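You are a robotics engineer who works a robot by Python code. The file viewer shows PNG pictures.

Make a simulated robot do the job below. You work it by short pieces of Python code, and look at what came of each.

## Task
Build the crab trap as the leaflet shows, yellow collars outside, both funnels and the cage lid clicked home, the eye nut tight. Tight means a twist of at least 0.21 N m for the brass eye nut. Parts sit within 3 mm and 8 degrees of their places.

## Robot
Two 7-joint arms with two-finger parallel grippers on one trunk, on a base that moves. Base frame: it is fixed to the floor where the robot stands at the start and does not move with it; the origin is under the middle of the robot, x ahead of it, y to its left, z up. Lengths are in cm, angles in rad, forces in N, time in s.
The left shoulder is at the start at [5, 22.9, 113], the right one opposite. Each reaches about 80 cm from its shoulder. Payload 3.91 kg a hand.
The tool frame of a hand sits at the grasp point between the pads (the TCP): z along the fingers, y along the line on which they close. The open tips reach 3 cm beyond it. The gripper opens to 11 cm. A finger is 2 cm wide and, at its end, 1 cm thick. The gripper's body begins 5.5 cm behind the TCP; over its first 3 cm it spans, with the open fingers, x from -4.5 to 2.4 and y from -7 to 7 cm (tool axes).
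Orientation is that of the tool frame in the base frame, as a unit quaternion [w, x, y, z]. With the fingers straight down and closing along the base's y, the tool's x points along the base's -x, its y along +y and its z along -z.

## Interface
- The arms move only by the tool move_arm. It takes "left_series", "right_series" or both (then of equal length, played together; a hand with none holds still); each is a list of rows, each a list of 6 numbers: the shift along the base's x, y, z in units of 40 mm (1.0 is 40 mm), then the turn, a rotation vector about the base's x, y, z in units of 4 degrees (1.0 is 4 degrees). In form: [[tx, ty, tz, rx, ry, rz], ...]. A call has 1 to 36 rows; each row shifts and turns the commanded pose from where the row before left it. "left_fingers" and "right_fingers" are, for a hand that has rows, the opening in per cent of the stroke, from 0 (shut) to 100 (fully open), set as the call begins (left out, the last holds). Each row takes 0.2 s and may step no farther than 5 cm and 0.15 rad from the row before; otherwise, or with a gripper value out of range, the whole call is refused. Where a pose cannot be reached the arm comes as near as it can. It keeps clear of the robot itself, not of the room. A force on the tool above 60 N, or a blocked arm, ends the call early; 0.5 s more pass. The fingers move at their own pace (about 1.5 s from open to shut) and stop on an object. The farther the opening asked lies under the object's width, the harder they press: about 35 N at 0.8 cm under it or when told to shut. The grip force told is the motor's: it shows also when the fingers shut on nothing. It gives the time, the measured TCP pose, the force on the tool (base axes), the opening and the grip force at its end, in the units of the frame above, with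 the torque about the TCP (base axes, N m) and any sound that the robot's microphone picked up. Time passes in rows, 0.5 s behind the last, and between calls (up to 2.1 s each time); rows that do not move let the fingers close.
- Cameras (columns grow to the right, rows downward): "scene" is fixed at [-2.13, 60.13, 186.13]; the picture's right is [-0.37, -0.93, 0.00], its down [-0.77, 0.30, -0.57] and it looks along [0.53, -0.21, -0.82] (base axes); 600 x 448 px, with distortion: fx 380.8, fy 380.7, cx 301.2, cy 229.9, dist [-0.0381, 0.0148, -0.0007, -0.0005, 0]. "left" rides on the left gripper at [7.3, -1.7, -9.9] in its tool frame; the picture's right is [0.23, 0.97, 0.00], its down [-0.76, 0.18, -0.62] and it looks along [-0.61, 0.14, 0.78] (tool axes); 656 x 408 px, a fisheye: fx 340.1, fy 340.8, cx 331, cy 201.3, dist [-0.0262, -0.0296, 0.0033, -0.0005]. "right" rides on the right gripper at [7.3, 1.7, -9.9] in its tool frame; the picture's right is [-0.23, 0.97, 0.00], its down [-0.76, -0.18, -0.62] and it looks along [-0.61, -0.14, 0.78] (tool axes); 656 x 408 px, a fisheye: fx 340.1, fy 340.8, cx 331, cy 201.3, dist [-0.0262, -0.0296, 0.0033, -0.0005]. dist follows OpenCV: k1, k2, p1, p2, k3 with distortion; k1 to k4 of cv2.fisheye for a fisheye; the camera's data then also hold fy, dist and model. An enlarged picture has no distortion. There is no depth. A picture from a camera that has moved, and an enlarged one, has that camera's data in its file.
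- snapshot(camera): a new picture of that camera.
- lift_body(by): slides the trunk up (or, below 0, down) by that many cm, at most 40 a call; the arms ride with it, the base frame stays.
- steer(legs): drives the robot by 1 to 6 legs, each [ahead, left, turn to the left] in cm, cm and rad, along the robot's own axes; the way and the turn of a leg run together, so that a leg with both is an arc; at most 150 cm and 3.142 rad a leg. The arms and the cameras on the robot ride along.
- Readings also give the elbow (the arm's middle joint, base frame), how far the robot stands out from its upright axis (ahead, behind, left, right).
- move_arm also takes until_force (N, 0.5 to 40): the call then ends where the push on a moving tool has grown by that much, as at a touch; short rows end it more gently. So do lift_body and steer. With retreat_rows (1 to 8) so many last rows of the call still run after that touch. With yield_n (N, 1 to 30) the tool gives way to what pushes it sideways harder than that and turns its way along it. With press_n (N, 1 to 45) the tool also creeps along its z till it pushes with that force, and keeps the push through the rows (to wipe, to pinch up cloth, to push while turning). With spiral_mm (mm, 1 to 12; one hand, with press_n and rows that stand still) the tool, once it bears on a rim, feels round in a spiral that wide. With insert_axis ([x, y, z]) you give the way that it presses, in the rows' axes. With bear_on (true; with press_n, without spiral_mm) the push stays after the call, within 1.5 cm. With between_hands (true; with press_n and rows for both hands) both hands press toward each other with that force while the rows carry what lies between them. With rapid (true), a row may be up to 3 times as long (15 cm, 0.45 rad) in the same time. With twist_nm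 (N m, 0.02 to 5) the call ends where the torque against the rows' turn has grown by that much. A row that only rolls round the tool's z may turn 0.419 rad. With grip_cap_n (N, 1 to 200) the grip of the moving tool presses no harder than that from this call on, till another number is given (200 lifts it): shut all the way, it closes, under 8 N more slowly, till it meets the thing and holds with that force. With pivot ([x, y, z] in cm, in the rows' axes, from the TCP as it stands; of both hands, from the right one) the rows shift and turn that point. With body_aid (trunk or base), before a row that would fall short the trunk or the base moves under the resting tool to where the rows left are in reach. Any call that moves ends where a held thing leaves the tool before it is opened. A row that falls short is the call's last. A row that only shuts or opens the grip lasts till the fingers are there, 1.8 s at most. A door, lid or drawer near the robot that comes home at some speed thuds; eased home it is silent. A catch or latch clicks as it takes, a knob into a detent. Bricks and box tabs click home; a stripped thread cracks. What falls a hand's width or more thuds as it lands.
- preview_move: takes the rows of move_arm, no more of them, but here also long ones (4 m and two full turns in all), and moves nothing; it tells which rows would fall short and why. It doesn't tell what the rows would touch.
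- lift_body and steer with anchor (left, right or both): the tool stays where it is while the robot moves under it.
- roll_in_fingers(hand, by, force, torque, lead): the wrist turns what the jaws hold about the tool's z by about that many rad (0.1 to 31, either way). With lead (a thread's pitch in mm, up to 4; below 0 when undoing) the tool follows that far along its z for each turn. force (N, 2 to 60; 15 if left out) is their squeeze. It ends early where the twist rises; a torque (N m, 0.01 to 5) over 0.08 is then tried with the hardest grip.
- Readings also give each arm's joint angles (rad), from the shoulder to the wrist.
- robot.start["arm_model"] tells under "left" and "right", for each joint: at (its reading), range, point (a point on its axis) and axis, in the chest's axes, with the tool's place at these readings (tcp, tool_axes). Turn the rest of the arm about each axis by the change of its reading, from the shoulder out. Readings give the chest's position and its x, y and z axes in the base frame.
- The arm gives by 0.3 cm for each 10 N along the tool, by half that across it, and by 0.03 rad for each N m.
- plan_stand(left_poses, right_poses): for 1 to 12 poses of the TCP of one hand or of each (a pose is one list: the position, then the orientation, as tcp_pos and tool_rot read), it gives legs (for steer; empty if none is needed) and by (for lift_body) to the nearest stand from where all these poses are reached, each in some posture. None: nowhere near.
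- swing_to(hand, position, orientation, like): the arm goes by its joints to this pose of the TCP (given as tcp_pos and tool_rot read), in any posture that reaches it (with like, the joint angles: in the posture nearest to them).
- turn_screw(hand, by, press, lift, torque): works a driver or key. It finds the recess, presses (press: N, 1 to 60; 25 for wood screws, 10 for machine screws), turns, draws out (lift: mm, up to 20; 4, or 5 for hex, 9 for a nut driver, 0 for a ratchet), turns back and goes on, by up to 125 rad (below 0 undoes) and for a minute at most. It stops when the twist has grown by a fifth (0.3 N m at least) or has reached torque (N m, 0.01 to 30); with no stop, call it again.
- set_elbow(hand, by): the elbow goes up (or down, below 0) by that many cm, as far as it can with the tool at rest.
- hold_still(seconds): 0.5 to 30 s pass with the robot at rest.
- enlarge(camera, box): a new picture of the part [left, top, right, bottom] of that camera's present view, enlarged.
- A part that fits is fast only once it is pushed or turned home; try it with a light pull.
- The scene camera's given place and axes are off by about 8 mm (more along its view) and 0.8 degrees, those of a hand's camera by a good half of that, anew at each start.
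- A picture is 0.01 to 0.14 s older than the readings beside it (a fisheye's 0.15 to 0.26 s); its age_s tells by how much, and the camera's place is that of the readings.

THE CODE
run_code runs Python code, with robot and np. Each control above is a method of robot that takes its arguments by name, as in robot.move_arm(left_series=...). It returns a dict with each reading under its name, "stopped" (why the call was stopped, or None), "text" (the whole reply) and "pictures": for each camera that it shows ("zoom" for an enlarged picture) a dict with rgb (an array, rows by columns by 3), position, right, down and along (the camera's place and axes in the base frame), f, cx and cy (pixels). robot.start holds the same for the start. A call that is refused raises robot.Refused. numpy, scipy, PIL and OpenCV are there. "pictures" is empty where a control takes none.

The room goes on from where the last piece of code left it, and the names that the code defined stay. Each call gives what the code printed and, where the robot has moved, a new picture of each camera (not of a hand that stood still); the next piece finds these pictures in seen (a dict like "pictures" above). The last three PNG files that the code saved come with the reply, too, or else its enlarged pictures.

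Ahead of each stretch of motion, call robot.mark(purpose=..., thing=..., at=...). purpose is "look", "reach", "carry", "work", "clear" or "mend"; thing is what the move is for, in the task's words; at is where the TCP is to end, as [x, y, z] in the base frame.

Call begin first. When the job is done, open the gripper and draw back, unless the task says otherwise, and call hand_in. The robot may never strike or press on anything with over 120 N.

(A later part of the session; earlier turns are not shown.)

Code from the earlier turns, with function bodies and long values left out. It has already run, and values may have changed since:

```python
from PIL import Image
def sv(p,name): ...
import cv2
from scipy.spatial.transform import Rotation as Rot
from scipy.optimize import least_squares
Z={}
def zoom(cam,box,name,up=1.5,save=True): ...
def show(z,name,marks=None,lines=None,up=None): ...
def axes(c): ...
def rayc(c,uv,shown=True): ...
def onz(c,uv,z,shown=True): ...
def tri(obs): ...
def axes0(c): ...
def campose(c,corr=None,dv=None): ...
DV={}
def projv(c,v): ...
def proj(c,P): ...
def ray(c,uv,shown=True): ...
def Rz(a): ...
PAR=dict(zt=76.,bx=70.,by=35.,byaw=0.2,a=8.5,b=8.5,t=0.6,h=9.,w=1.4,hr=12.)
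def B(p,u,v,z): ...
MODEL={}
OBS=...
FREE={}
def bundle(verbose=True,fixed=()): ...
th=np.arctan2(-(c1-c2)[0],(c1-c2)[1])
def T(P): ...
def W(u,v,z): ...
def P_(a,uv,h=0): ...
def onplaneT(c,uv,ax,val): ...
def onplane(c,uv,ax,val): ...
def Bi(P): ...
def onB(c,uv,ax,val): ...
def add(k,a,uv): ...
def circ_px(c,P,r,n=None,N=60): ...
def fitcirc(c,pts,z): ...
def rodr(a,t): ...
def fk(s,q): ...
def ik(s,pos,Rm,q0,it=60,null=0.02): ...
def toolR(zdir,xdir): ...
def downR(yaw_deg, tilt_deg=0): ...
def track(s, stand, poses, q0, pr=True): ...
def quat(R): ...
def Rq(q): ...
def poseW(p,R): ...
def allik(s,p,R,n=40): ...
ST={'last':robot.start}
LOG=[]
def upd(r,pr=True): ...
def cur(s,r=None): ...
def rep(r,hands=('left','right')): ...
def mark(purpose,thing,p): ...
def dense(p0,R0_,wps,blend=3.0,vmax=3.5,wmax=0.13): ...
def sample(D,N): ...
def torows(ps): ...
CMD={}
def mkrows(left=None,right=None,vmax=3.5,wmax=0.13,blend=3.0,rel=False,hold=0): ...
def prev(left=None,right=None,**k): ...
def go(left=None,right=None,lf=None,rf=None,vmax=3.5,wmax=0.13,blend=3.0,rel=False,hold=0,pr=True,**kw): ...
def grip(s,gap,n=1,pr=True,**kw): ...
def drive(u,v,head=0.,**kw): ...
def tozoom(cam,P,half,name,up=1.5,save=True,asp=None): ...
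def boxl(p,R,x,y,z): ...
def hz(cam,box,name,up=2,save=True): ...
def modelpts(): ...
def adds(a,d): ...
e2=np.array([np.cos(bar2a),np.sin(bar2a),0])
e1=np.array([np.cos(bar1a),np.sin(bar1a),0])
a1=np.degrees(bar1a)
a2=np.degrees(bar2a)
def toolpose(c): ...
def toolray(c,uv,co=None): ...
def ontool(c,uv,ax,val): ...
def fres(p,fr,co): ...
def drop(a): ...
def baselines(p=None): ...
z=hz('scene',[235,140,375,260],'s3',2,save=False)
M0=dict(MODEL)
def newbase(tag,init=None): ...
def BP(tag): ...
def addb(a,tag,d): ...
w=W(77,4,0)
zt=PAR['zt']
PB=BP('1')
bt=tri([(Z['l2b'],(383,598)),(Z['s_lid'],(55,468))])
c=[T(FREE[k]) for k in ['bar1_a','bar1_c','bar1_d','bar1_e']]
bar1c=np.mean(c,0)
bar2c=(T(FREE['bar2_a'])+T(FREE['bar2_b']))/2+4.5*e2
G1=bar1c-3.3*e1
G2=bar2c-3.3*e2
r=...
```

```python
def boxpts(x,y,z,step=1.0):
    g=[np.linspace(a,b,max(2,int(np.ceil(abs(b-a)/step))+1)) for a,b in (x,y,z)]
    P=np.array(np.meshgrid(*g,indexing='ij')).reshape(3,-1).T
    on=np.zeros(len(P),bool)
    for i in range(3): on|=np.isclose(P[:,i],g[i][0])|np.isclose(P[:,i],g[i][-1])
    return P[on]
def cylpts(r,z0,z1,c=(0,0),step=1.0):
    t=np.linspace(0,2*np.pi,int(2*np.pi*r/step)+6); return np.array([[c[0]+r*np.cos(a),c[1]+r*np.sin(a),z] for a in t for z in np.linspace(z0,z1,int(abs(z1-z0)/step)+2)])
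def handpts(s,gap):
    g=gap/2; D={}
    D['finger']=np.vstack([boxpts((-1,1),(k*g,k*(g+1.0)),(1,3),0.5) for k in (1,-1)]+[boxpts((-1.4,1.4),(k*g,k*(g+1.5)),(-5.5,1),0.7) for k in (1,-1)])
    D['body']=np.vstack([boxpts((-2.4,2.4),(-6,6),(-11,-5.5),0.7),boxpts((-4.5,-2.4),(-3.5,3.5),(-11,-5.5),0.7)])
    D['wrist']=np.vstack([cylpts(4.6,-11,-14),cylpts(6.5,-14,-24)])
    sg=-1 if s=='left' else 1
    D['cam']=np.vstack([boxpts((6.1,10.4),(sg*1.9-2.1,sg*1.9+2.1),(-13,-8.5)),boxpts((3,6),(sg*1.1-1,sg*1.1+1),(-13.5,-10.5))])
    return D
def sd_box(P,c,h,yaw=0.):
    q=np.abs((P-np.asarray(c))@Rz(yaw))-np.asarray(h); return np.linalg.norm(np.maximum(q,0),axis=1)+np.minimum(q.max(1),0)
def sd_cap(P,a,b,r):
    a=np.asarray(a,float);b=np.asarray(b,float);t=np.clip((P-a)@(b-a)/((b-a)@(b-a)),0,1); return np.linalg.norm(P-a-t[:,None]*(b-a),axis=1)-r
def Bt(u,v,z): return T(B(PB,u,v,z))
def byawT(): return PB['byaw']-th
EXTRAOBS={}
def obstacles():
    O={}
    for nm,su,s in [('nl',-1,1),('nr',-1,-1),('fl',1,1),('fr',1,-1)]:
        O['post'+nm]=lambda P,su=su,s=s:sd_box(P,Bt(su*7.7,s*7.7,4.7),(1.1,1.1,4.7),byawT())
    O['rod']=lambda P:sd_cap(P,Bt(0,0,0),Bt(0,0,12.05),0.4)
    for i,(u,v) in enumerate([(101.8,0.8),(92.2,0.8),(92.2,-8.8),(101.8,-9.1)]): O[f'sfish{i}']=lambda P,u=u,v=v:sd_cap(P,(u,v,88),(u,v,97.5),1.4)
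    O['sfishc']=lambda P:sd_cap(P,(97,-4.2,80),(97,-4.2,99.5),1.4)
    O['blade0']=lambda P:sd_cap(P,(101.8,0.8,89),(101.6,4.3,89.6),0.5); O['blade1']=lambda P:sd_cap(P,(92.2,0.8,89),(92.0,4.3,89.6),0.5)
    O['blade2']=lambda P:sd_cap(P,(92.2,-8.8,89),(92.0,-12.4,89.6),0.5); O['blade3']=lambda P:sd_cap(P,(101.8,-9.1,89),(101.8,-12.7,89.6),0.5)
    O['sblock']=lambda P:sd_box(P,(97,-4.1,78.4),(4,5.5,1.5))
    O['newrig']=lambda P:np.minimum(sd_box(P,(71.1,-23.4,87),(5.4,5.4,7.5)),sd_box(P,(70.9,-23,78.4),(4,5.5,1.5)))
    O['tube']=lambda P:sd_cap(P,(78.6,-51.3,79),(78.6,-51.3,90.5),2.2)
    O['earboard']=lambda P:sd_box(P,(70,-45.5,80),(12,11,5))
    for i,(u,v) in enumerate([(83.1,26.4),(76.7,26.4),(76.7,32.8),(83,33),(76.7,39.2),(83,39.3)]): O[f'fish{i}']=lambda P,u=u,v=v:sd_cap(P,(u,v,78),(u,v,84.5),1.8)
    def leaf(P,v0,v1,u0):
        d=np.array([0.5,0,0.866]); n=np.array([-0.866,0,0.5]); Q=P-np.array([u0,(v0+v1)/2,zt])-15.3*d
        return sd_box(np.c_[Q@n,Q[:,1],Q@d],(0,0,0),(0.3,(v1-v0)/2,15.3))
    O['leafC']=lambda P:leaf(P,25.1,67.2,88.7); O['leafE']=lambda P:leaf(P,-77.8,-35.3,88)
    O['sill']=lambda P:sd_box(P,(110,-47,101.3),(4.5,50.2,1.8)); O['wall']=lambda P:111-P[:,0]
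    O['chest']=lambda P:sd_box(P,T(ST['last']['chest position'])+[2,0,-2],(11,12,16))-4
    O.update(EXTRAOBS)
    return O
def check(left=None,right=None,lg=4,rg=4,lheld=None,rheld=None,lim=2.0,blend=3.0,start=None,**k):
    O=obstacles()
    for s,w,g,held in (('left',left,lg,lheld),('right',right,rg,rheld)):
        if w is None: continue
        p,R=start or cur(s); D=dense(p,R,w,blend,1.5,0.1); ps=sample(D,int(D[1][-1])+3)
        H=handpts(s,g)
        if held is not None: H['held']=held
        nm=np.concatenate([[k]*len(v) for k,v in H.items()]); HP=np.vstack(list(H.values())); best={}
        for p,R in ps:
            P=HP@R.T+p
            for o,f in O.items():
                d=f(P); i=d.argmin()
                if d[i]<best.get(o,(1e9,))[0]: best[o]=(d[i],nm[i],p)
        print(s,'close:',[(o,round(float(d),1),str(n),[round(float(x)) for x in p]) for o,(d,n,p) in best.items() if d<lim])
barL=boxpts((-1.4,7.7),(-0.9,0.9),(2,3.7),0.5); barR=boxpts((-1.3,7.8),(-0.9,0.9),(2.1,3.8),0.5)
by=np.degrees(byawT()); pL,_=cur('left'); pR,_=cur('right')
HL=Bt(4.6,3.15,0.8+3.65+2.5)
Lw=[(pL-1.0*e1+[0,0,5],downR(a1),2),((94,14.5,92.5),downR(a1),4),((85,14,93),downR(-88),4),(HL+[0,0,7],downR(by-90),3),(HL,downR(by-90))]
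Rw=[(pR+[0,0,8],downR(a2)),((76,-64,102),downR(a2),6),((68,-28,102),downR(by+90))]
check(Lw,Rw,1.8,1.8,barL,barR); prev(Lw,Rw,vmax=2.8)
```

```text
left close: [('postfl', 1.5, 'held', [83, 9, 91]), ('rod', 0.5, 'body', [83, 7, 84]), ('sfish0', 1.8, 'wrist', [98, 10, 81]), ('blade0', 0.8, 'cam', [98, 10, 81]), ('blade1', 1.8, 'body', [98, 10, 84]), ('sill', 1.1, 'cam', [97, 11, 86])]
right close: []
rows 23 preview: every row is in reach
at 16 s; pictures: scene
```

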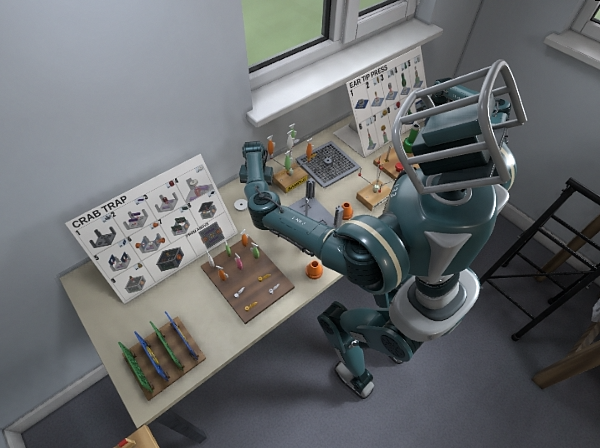

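```python
HL=Bt(4.6,3.25,0.8+3.65+3.0)
Lw=[(pL-1.8*e1+[0,0,4.5],downR(a1),2),((94,14.5,93.5),downR(a1),4),((85,14,94),downR(-88),3),(HL+[0,0,8],downR(by-90),3),(HL,downR(by-90))]
check(Lw,None,1.8,1.8,barL,barR)
mark('carry','purple bar',Bt(4.6,3.25,4.45))
r=go(Lw,Rw,vmax=2.8)
```

```text
left close: [('postfl', 2.0, 'finger', [83, 7, 87]), ('rod', 0.8, 'body', [83, 7, 84]), ('sfish0', 1.8, 'wrist', [98, 10, 81]), ('blade0', 0.8, 'cam', [98, 10, 81]), ('blade1', 1.8, 'body', [98, 10, 82]), ('sill', 1.9, 'cam', [97, 12, 86])]
t 20.9 stopped: None chest [ 37.584  -4.829 113.24 ]
 left: p[82.7   6.92 84.38] x[-0.042 -0.999  0.003] z[-0.001 -0.003 -1.   ] F[ 0.2 -0.5 -2.7] M[ 0.04 -0.    0.01] gap 1.74 grip 35.1 q[ 1.36  0.57 -1.61  1.71 -1.77  1.45 -0.46] el[ 69.  33. 107.]
 right: p[ 67.89 -28.02 101.98] x[ 0.042  0.999 -0.003] z[-0.001 -0.003 -1.   ] F[-0.2  0.4 -1.8] M[-0.04  0.03  0.01] gap 1.73 grip 35.3 q[ 1.67  1.16 -1.35  2.38 -1.32  1.76 -0.27] el[ 57. -56. 115.]
 | left joints allow a turn about the tool's z of: [2.443, -3.491] / right joints allow a turn about the tool's z of: [3.316, -2.618]
at 21 s; pictures: scene, right, left
```

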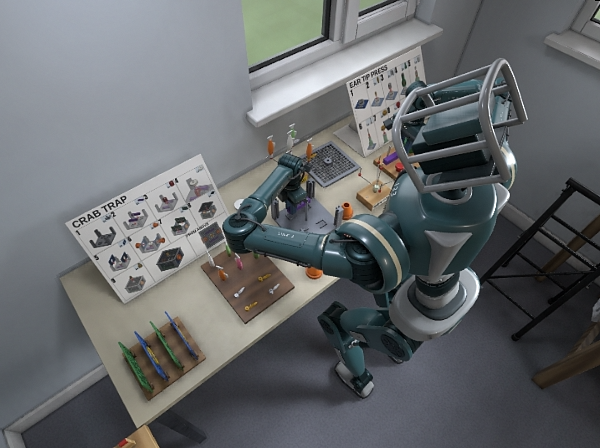

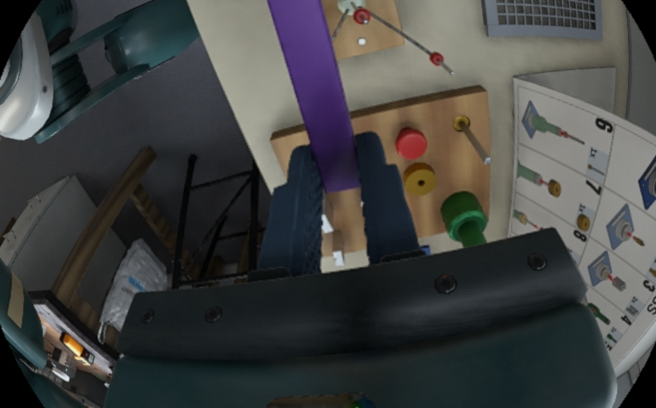

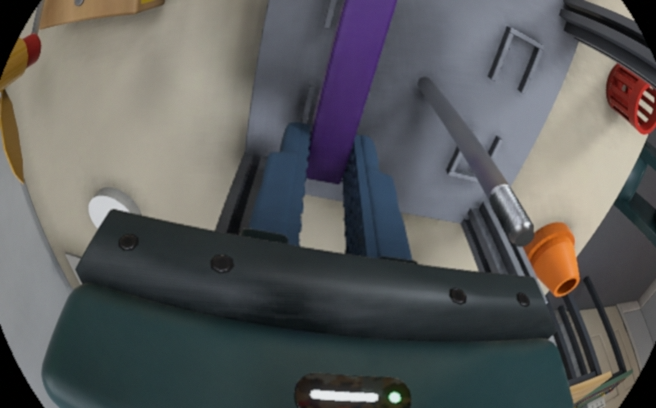

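```python
z=hz('left',[260,0,560,260],'l4',2,save=False); show(z,'l4',marks=[f(PAR) for k,f in MODEL.items() if k.endswith('@1')])
```

```text
at 21 s; pictures: l4.png
```

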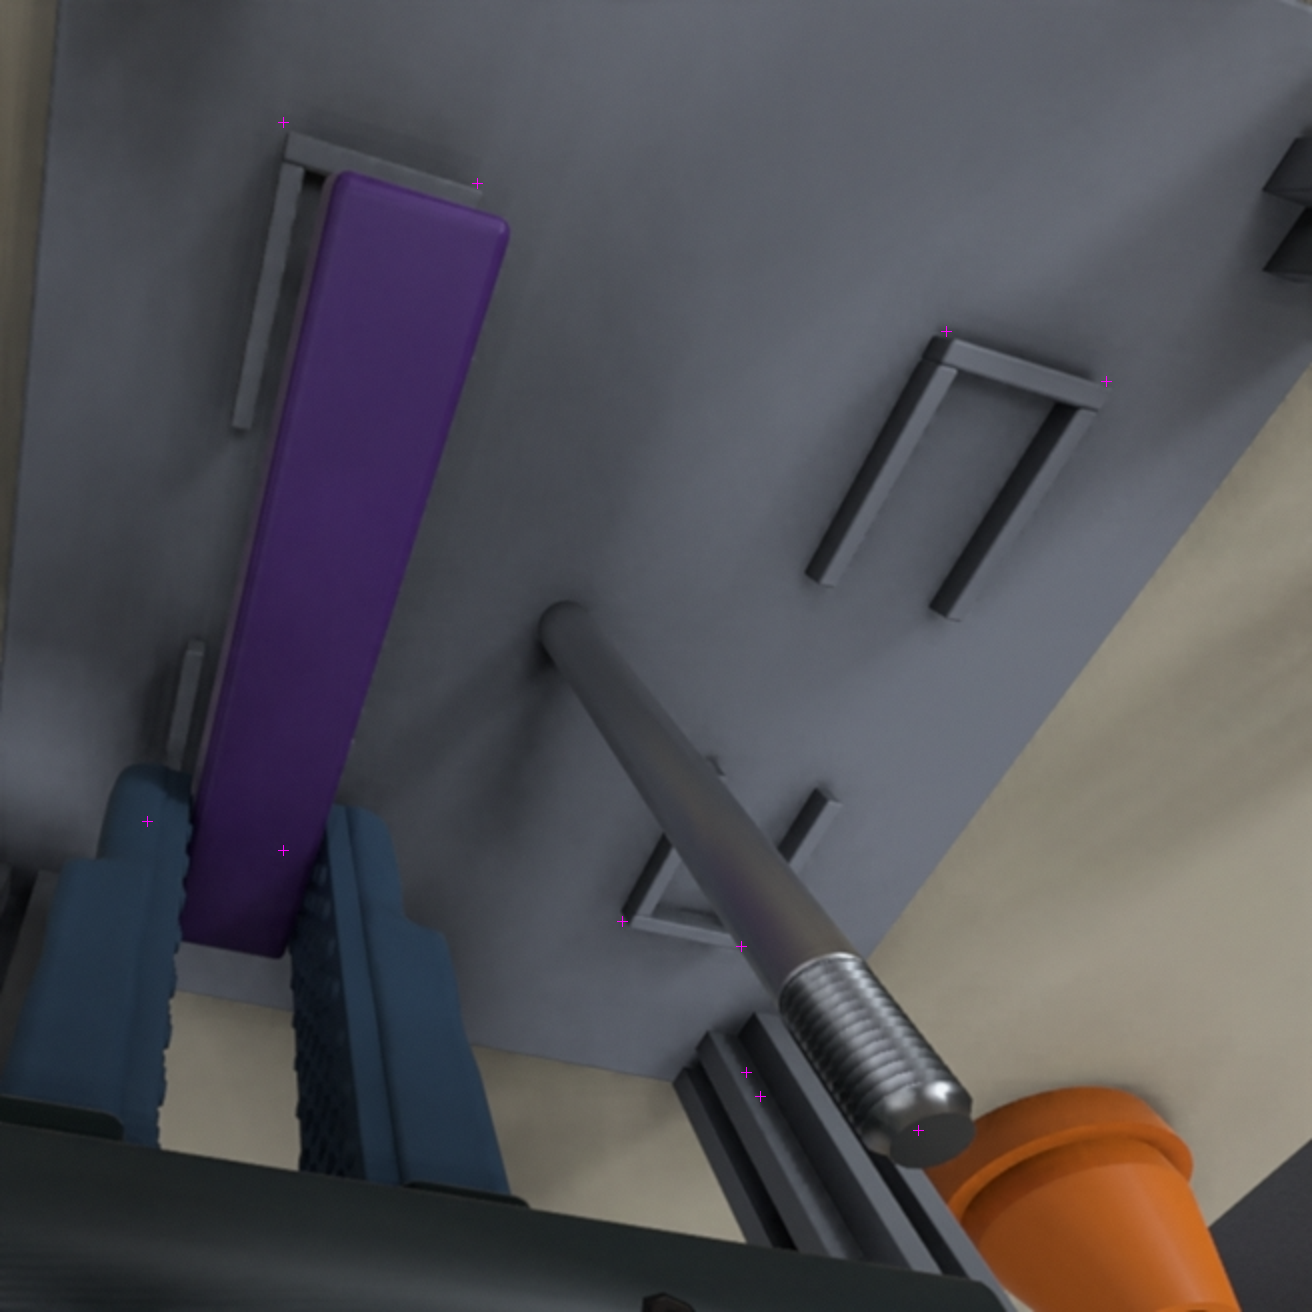

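```python
addb('l4','1',dict(fo_fr=(291,131),fi_fr=(483,192),fi_nr=(954,337),fo_nr=(1113,387),fi_nl=(631,926),rod=(931,1139)))
OBS['fo_fr@1']=[o for o in OBS['fo_fr@1'] if o[0]!='l2b']
bundle(); zt=PAR['zt']; PB=BP('1'); print('base now',T(B(PB,0,0,0)),np.degrees(PB['byaw']-th),DV['left20.9'])
def tpT(c):
    p,R=toolpose(c); return T(p),Rz(-th)@R
z=Z['l4']; p,R=tpT(z); print('tool by camera',p,R[:,0],R[:,2])
c=[ontool(z,uv,2,2.05) for uv in [(338,169),(512,221),(283,959),(181,941)]]; print(c)
def toB(Pt): return Rz(-byawT())@(np.asarray(Pt)-Bt(0,0,0))
print('bar corners in base frame',[toB(p+R@x) for x in c])
```

```text
cost 62.6 {'zt': (76.924, 0.111), 'bx': (71.92, 0.05), 'by': (35.917, 0.04), 'byaw': (0.296, 0.001), 'a': (8.759, 0.016), 'b': (8.763, 0.014), 't': (0.803, 0.058), 'h': (9.407, 0.037), 'w': (1.551, 0.008), 'hr': (12.437, 0.048), 'fo': (5.822, 0.018), 'fi': (3.34, 0.014), 'fv': (4.847, 0.014), 'fh': (1.396, 0.039), 'xf': (0.977, 0.017), 'zf': (3.018, 0.06), 'gf': (0.079, 0.023), 'bx1': (72.547, 0.05), 'by1': (29.069, 0.049), 'byaw1': (0.291, 0.003)}
scene [ 0.01   0.001 -0.027 -0.47  -0.62   0.92 ] [0.002 0.001 0.001 0.165 0.193 0.193]
left [ 0.003  0.    -0.001  0.165  0.239 -0.49 ] [0.002 0.002 0.002 0.031 0.051 0.096]
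right [-0.001 -0.001  0.    -0.336 -0.23  -0.58 ] [0.002 0.002 0.002 0.034 0.052 0.108]
[('funA_top', 'r0', 0.11)]
base now [78.063  3.782 76.924] -2.3812392354501712 [ 0.    -0.    -0.    -0.039 -0.031 -0.019]
tool by camera [82.724  6.847 84.323] [-0.042 -0.999  0.   ] [-0. -0. -1.]
[array([ 7.787, -0.865,  2.05 ]), array([7.798, 0.867, 2.05 ]), array([-1.133,  0.864,  2.05 ]), array([-1.162, -0.667,  2.05 ])]
bar corners in base frame [array([ 5.392, -4.532,  5.351]), array([ 3.659, -4.542,  5.351]), array([3.666, 4.388, 5.348]), array([5.197, 4.417, 5.348])]
at 21 s; pictures: none, as the robot has not moved
```

```python
def relmove(s,dp,dR=None,**k):
    p,R=CMD[s] if s in CMD else cur(s)
    CMD[s]=(p,R)
    return go(**{s:[(p+np.asarray(dp,float),(dR if dR is not None else np.eye(3))@R)]},rel=True,**k)
r=relmove('left',Rz(byawT())@[0.055,0.065,-3.05],vmax=0.5,until_force=5)
```

```text
t 22.9 stopped: stopped in row 8 (left hand): the force on the tool changed by as much as was asked; the commanded pose now lies on the row's line, as far along as the tool got chest [ 37.58   -4.838 113.23 ]
 left: p[82.79  6.79 82.23] x[-0.042 -0.999  0.003] z[-0.001 -0.003 -1.   ] F[-0.3 -0.2 -2.3] M[ 0.09 -0.03 -0.01] gap 1.74 grip 35.1 q[ 1.32  0.56 -1.62  1.69 -1.8   1.41 -0.47] el[ 68.  33. 106.]
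 | left joints allow a turn about the tool's z of: [2.443, -3.491] / stopped in row 8 (left hand): the force on the tool changed by as much as was asked; the commanded pose now lies on the row's line, as far along as the tool got
at 23 s; pictures: scene, left
```

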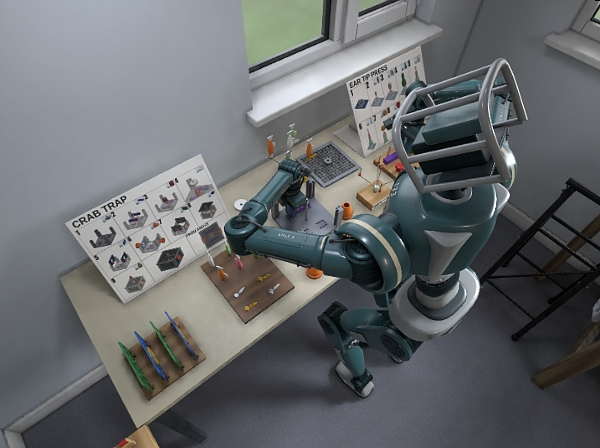

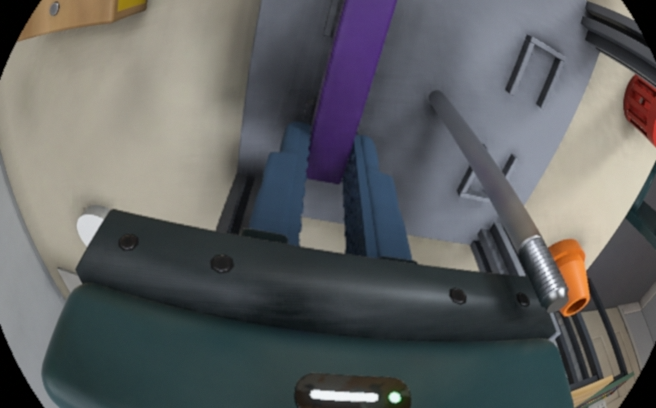

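```python
z=hz('left',[260,0,580,320],'l5',2,save=False); show(z,'l5',marks=[f(PAR) for k,f in MODEL.items() if k.endswith('@1')])
z=tozoom('scene',B(PB,4,0,3),22,'s5',1.5)
```

```text
at 23 s; pictures: l5.png, s5.png
```

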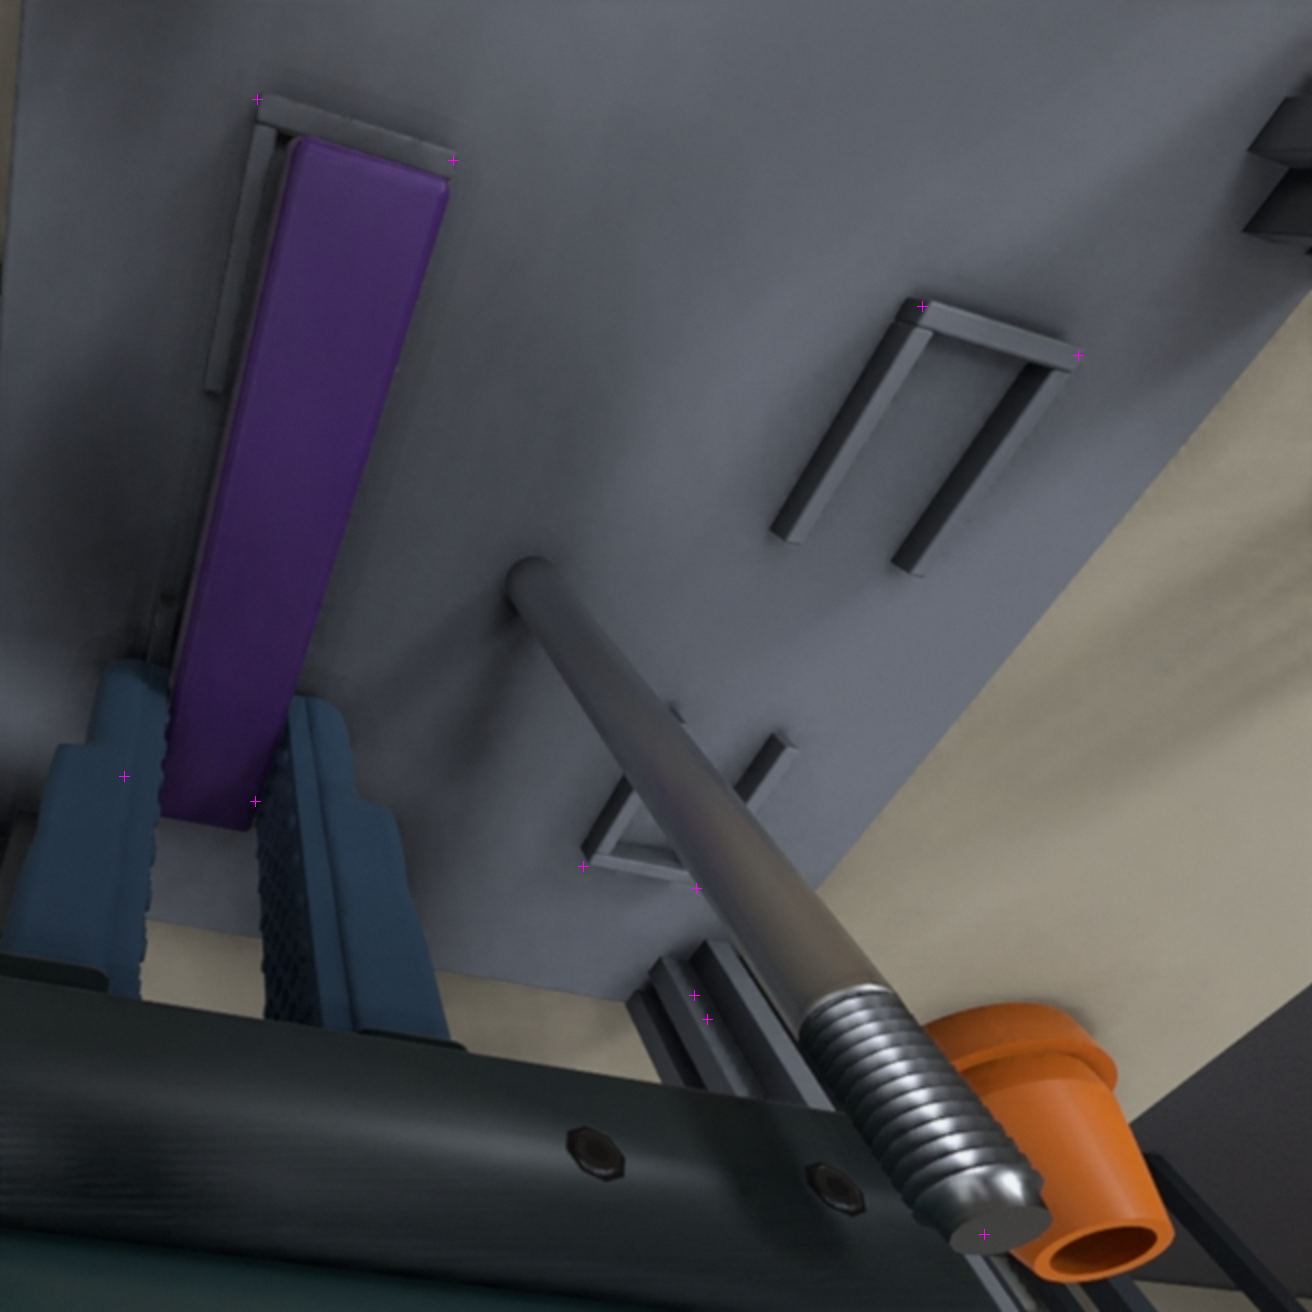

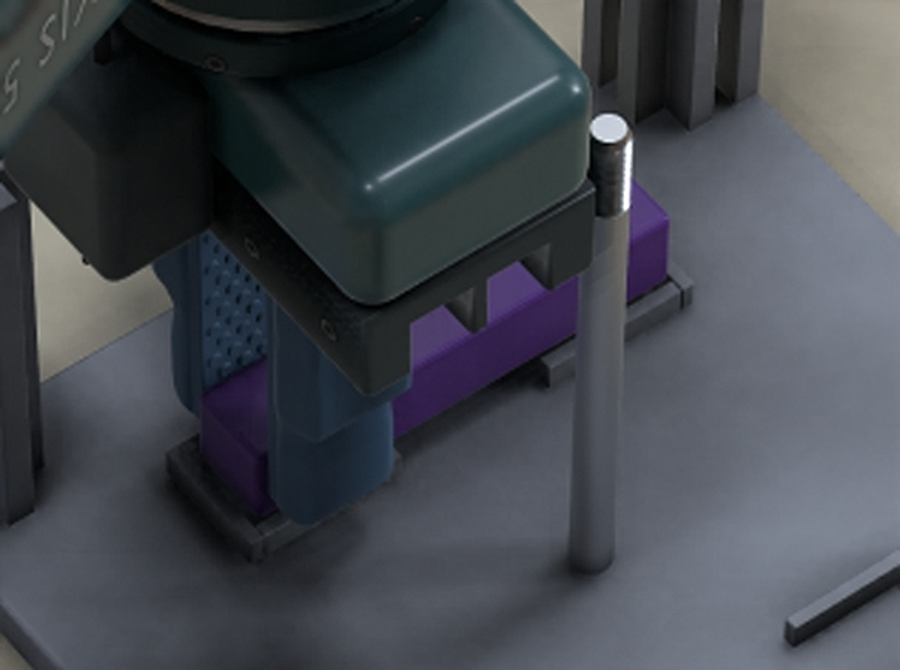

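```python
def local(k): 
    return M0[k]({**PAR,'bx':0,'by':0,'byaw':0,'zt':0}) if isinstance(k,str) else np.asarray(k,float)
def relfit(obs,hand_view=None,pr=True):
    # obs: list of (picture name, {model point: pixel}); returns the tool's pose in the trap base's frame
    c0=Z[obs[0][0]]; p,R=tpT(c0); p0=toB(p); R0_=Rz(-byawT())@R
    L=[(local(k),)+toolray(Z[a],uv) for a,d in obs for k,uv in d.items()]
    def res(x):
        Rx=Rot.from_rotvec(x[3:]).as_matrix()@R0_; r=[]
        for P,o,d in L:
            v=Rx.T@(P-p0-x[:3])-o; r+=list(np.cross(v,d)/0.025)
        return np.r_[r,x[3]/0.003,x[4]/0.003,x[2]/0.15,x[5]/0.1]
    s=least_squares(res,np.zeros(6),loss='soft_l1',f_scale=2.)
    if pr: print('relfit shift',s.x,'res',np.round(np.linalg.norm(res(s.x)[:-4].reshape(-1,3),axis=1)*0.025,2))
    return p0+s.x[:3],Rot.from_rotvec(s.x[3:]).as_matrix()@R0_
p,R=relfit([('l5',dict(fo_fr=(262,92),fi_fr=(457,152),fi_nr=(932,300),fo_nr=(1087,350),fi_nl=(591,864),rod=(1000,1230)))])
print(p,R[:,0],R[:,2])
c=[ontool(Z['l5'],uv,2,2.05) for uv in [(298,134),(451,183),(250,831),(160,816)]]; print(c); print([p+R@x for x in c])
def onrel(c,uv,p,R,zval):
    o,d=toolray(c,uv); o=p+R@o; d=R@d; return o+d*(zval-o[2])/d[2]
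print('fence inner',[onrel(Z['l5'],uv,p,R,1.39) for uv in [(277,127),(257,122),(221,393),(205,390),(932,332),(1057,369),(612,854),(799,543),(910,572)]])
```

```text
relfit shift [ 0.058  0.075 -0.017 -0.    -0.002 -0.003] res [0.01 0.03 0.01 0.03 0.03 0.01]
[4.559 3.27  5.204] [-0.003 -1.     0.001] [-0.001 -0.001 -1.   ]
[array([ 7.795, -0.872,  2.05 ]), array([7.778, 0.864, 2.05 ]), array([-1.112,  0.861,  2.05 ]), array([-1.159, -0.665,  2.05 ])]
[array([ 5.409, -4.53 ,  3.165]), array([ 3.673, -4.509,  3.166]), array([3.7  , 4.381, 3.153]), array([5.226, 4.424, 3.152])]
fence inner [array([ 5.572, -4.586,  1.39 ]), array([ 5.819, -4.577,  1.39 ]), array([ 5.585, -1.623,  1.39 ]), array([ 5.811, -1.609,  1.39 ]), array([-3.616, -4.524,  1.39 ]), array([-5.607, -4.532,  1.39 ]), array([-3.657,  4.522,  1.39 ]), array([-3.574, -1.618,  1.39 ]), array([-5.551, -1.614,  1.39 ])]
at 23 s; pictures: none, as the robot has not moved
```

```python
p,R=cur('left'); CMD['left']=(p,R); d=Rz(byawT())@[0.04,0.075,0]
r=go(left=[(p+d+[0,0,-0.05],R,0),(p+d+[0,0,-0.9],R)],vmax=0.2,rel=True,until_force=5)
```

```text
t 24.2 stopped: stopped in row 4 (left hand): the force on the tool changed by as much as was asked; the commanded pose now lies on the row's line, as far along as the tool got chest [ 37.584  -4.829 113.24 ]
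 left: p[82.77  6.97 82.27] x[-0.042 -0.999  0.003] z[-0.001 -0.003 -1.   ] F[-0.3 -0.3 -2. ] M[ 0.08 -0.02 -0.02] gap 1.74 grip 34.7 q[ 1.32  0.56 -1.62  1.69 -1.8   1.41 -0.47] el[ 68.  33. 106.]
 | left joints allow a turn about the tool's z of: [2.443, -3.491] / stopped in row 4 (left hand): the force on the tool changed by as much as was asked; the commanded pose now lies on the row's line, as far along as the tool got
at 24 s; pictures: scene
```

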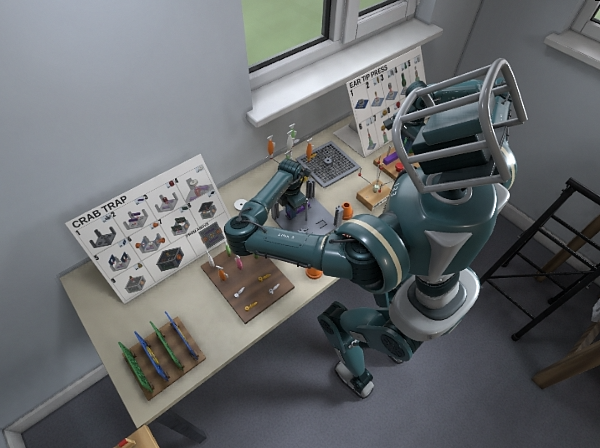

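```python
z=hz('left',[260,0,580,320],'l6',2,save=False)
def trackpts(a,b,d,win=14):
    # carry pixel picks from picture a to picture b (same box) by local matching
    A=cv2.cvtColor(np.asarray(Z[a]['rgb']).astype(np.uint8),cv2.COLOR_RGB2GRAY); Bm=cv2.cvtColor(np.asarray(Z[b]['rgb']).astype(np.uint8),cv2.COLOR_RGB2GRAY)
    up=Z[a]['up']; pts=np.array([[(np.array(v)+.5)/up-.5] for v in d.values()],np.float32)
    q,st,er=cv2.calcOpticalFlowPyrLK(A,Bm,pts,None,winSize=(2*win+1,2*win+1),maxLevel=2)
    return {k:tuple(np.round((q[i,0]+.5)*up-.5,1)) for i,k in enumerate(d)}
d5=dict(fi_nr=(932,300),fo_nr=(1087,350),fi_nl=(591,864),rod=(1000,1230))
d6=trackpts('l5','l6',d5); print(d6)
print(relfit([('l5',d5)])[0]); p,R=relfit([('l6',d6)]); print(p,R[:,0])
z=hz('left',[300,0,400,60],'l6b',1.5)
z=tozoom('scene',B(PB,4.6,0,1.5),14,'s6',2)
```

```text
{'fi_nr': (np.float32(933.4), np.float32(292.8)), 'fo_nr': (np.float32(1088.2), np.float32(342.9)), 'fi_nl': (np.float32(590.6), np.float32(860.6)), 'rod': (np.float32(997.3), np.float32(1225.0))}
relfit shift [ 0.113  0.039  0.018  0.001 -0.001 -0.005] res [0.02 0.01 0.   0.01]
[4.615 3.233 5.24 ]
relfit shift [ 0.119 -0.037 -0.12   0.002 -0.001 -0.004] res [0.02 0.01 0.   0.01]
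[4.57  3.288 5.252] [-0.006 -1.    -0.001]
at 24 s; pictures: l6b.png, s6.png
```

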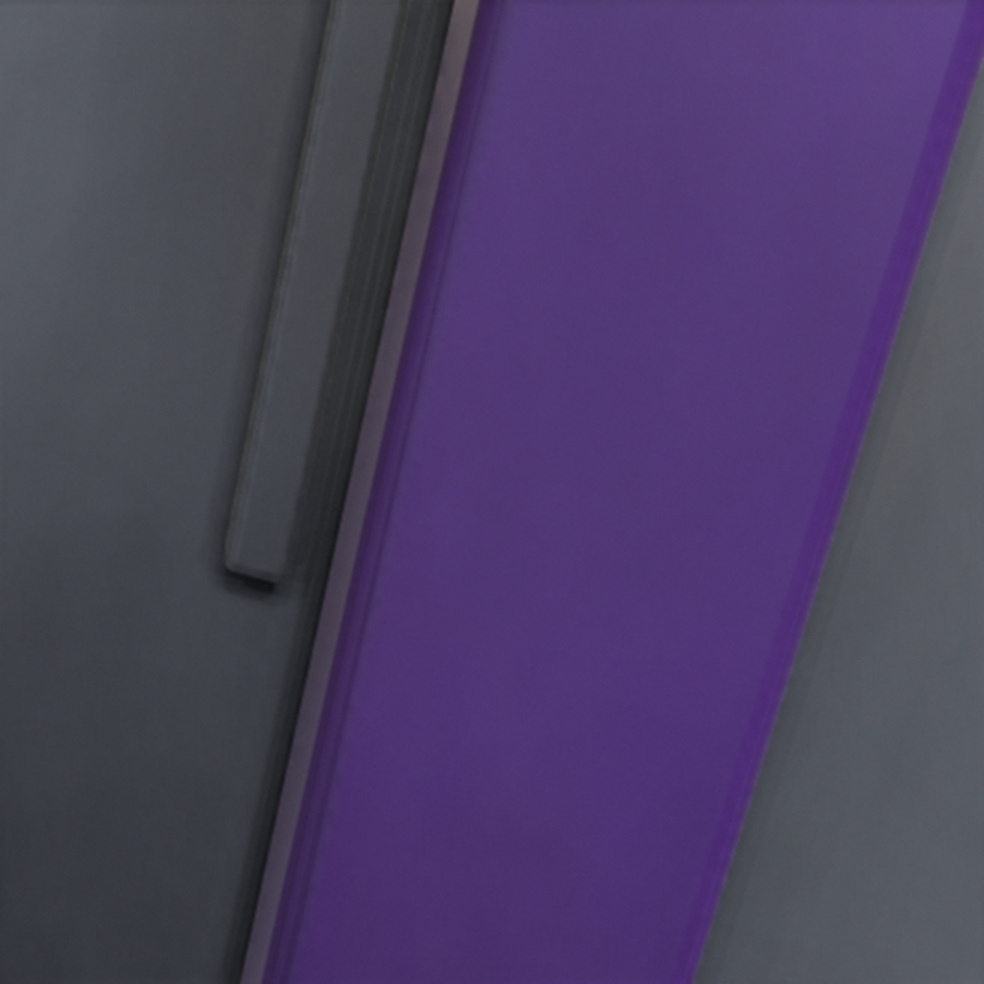

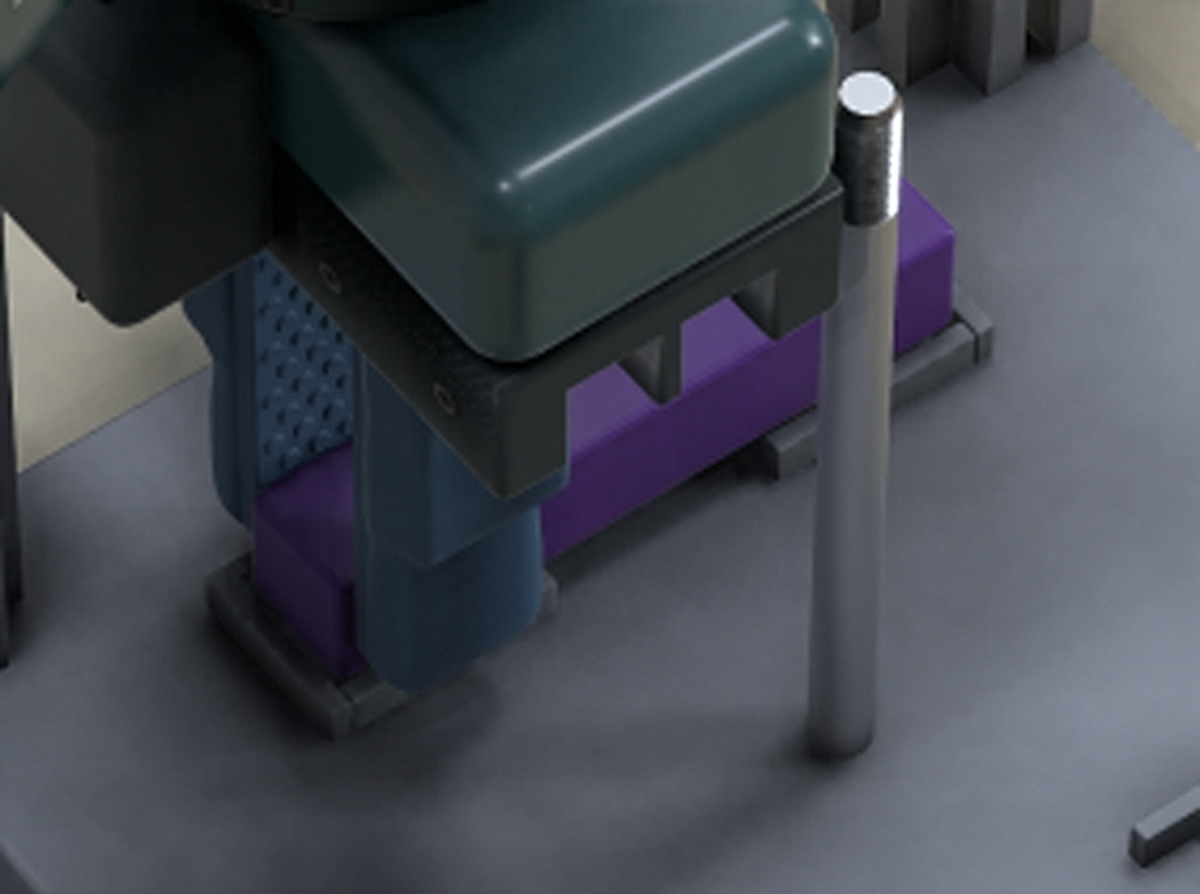

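```python
def onBt(c,uv,ax,val):
    o,d=ray(c,uv); o=toB(T(o)); d=Rz(-PB['byaw'])@d; return o+d*(val-o[ax])/d[ax]
s6=Z['s6']
print('fence outer',[onBt(s6,uv,2,1.39) for uv in [(333,712),(992,325),(205,585)]],'rod',onBt(s6,(867,92),2,12.44))
print('fence inner',[onBt(s6,uv,2,1.39) for uv in [(338,686),(956,312),(351,701),(973,333)]])
print('bar top',[onBt(s6,uv,2,3.17) for uv in [(341,588),(955,233),(252,497)]])
for h in (1.39,1.55): print('bar bottom',h,[onBt(s6,uv,2,h) for uv in [(344,681),(952,319),(253,588)]])
im=Image.fromarray(np.asarray(s6['rgb']).astype(np.uint8))
a=im.crop((90,235,210,385)).resize((600,750),Image.BICUBIC); b=im.crop((400,75,520,225)).resize((600,750),Image.BICUBIC)
o=Image.new('RGB',(1200,750)); o.paste(a,(0,0)); o.paste(b,(600,0)); o=o.point(lambda v:min(255,int(255*(v/170)**0.8))); o.save('c.png')
```

```text
fence outer [array([3.407, 4.726, 1.39 ]), array([ 3.378, -4.909,  1.39 ]), array([5.777, 4.839, 1.39 ])] rod [ 0.026 -0.052 12.44 ]
fence inner [array([3.675, 4.459, 1.39 ]), array([ 3.787, -4.686,  1.39 ]), array([3.412, 4.466, 1.39 ]), array([ 3.417, -4.653,  1.39 ])]
bar top [array([3.703, 4.377, 3.17 ]), array([ 3.643, -4.48 ,  3.17 ]), array([5.371, 4.426, 3.17 ])]
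bar bottom 1.39 [array([3.692, 4.361, 1.39 ]), array([ 3.731, -4.583,  1.39 ]), array([5.41 , 4.416, 1.39 ])]
bar bottom 1.55 [array([3.595, 4.43 , 1.55 ]), array([ 3.634, -4.5  ,  1.55 ]), array([5.31 , 4.485, 1.55 ])]
at 24 s; pictures: c.png
```

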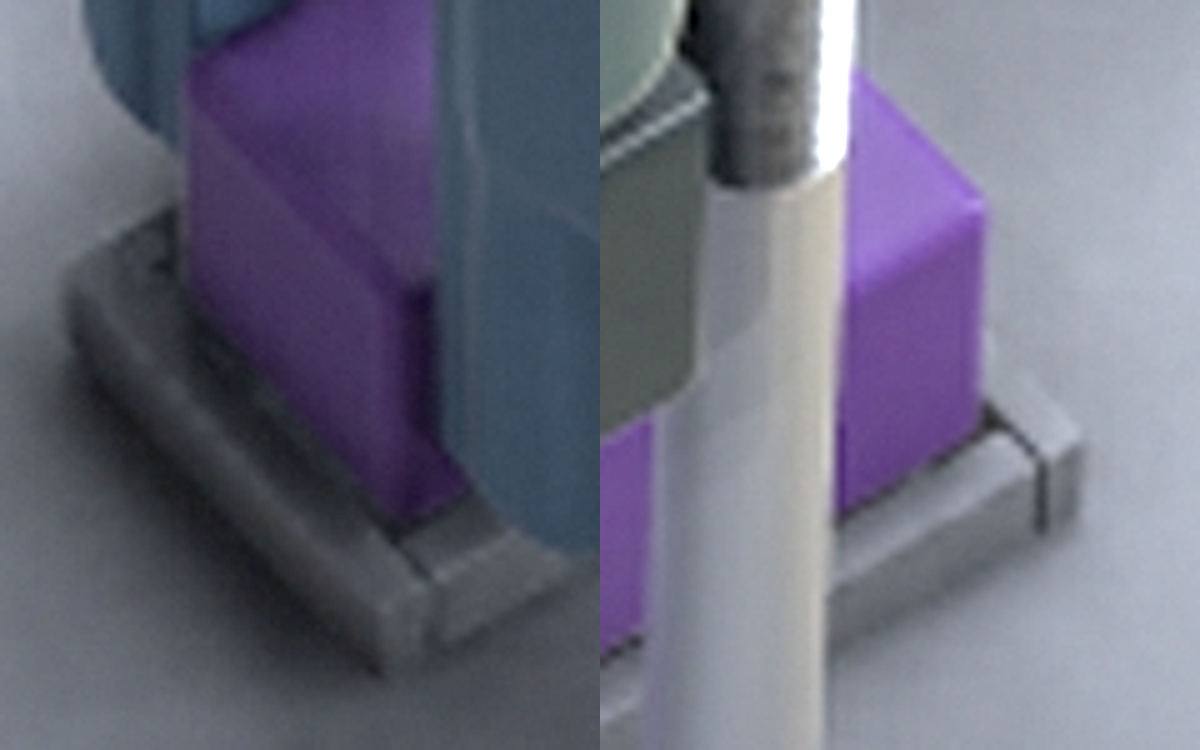

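```python
p,R=cur('left'); CMD['left']=(p,R); d=Rz(byawT())@[0.1,0.0,0]
r=go(left=[(p+d+[0,0,0.0],R,0),(p+d+[0,0,-0.95],R)],vmax=0.17,rel=True,until_force=5)
```

```text
t 25.7 stopped: stopped in row 5 (left hand): the force on the tool changed by as much as was asked; the commanded pose now lies on the row's line, as far along as the tool got chest [ 37.593  -4.832 113.24 ]
 left: p[82.93  6.95 82.18] x[-0.042 -0.999  0.003] z[-0.001 -0.003 -1.   ] F[-0.3  0.4 -1.7] M[ 0.07  0.02 -0.02] gap 1.74 grip 35.5 q[ 1.32  0.56 -1.62  1.68 -1.8   1.41 -0.47] el[ 68.  33. 106.]
 | left joints allow a turn about the tool's z of: [2.443, -3.491] / stopped in row 5 (left hand): the force on the tool changed by as much as was asked; the commanded pose now lies on the row's line, as far along as the tool got
at 26 s; pictures: scene
```

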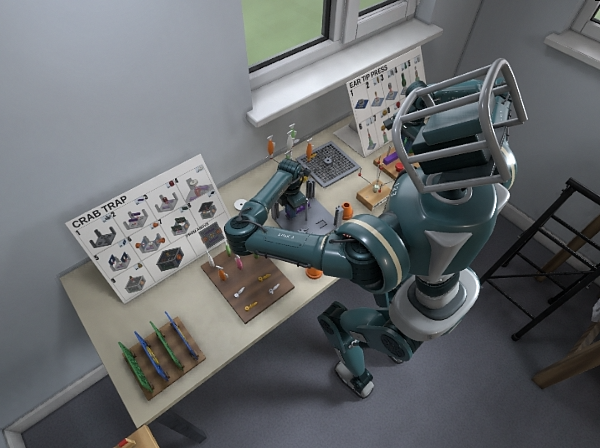

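```python
z=hz('left',[260,0,580,320],'l7',2,save=False)
d7=trackpts('l5','l7',d5); p,R=relfit([('l7',d7)]); print(p,R[:,0])
z=hz('scene',[292,187,320,215],'tmp',2,save=False)
z=tozoom('scene',B(PB,4.6,0,1.5),14,'s7',2)
z=tozoom('scene',B(PB,4.6,2,8),30,'s7b',2)
im=Image.fromarray(np.asarray(Z['l7']['rgb']).astype(np.uint8)).crop((80,30,260,230)).resize((900,1000),Image.BICUBIC).point(lambda v:min(255,int(255*(v/150)**0.9))); im.save('c.png')
```

```text
relfit shift [ 0.015 -0.042  0.014  0.003 -0.003 -0.007] res [0.03 0.01 0.01 0.03]
[4.71  3.282 5.287] [-0.008 -1.    -0.003]
at 26 s; pictures: s7.png, s7b.png, c.png
```

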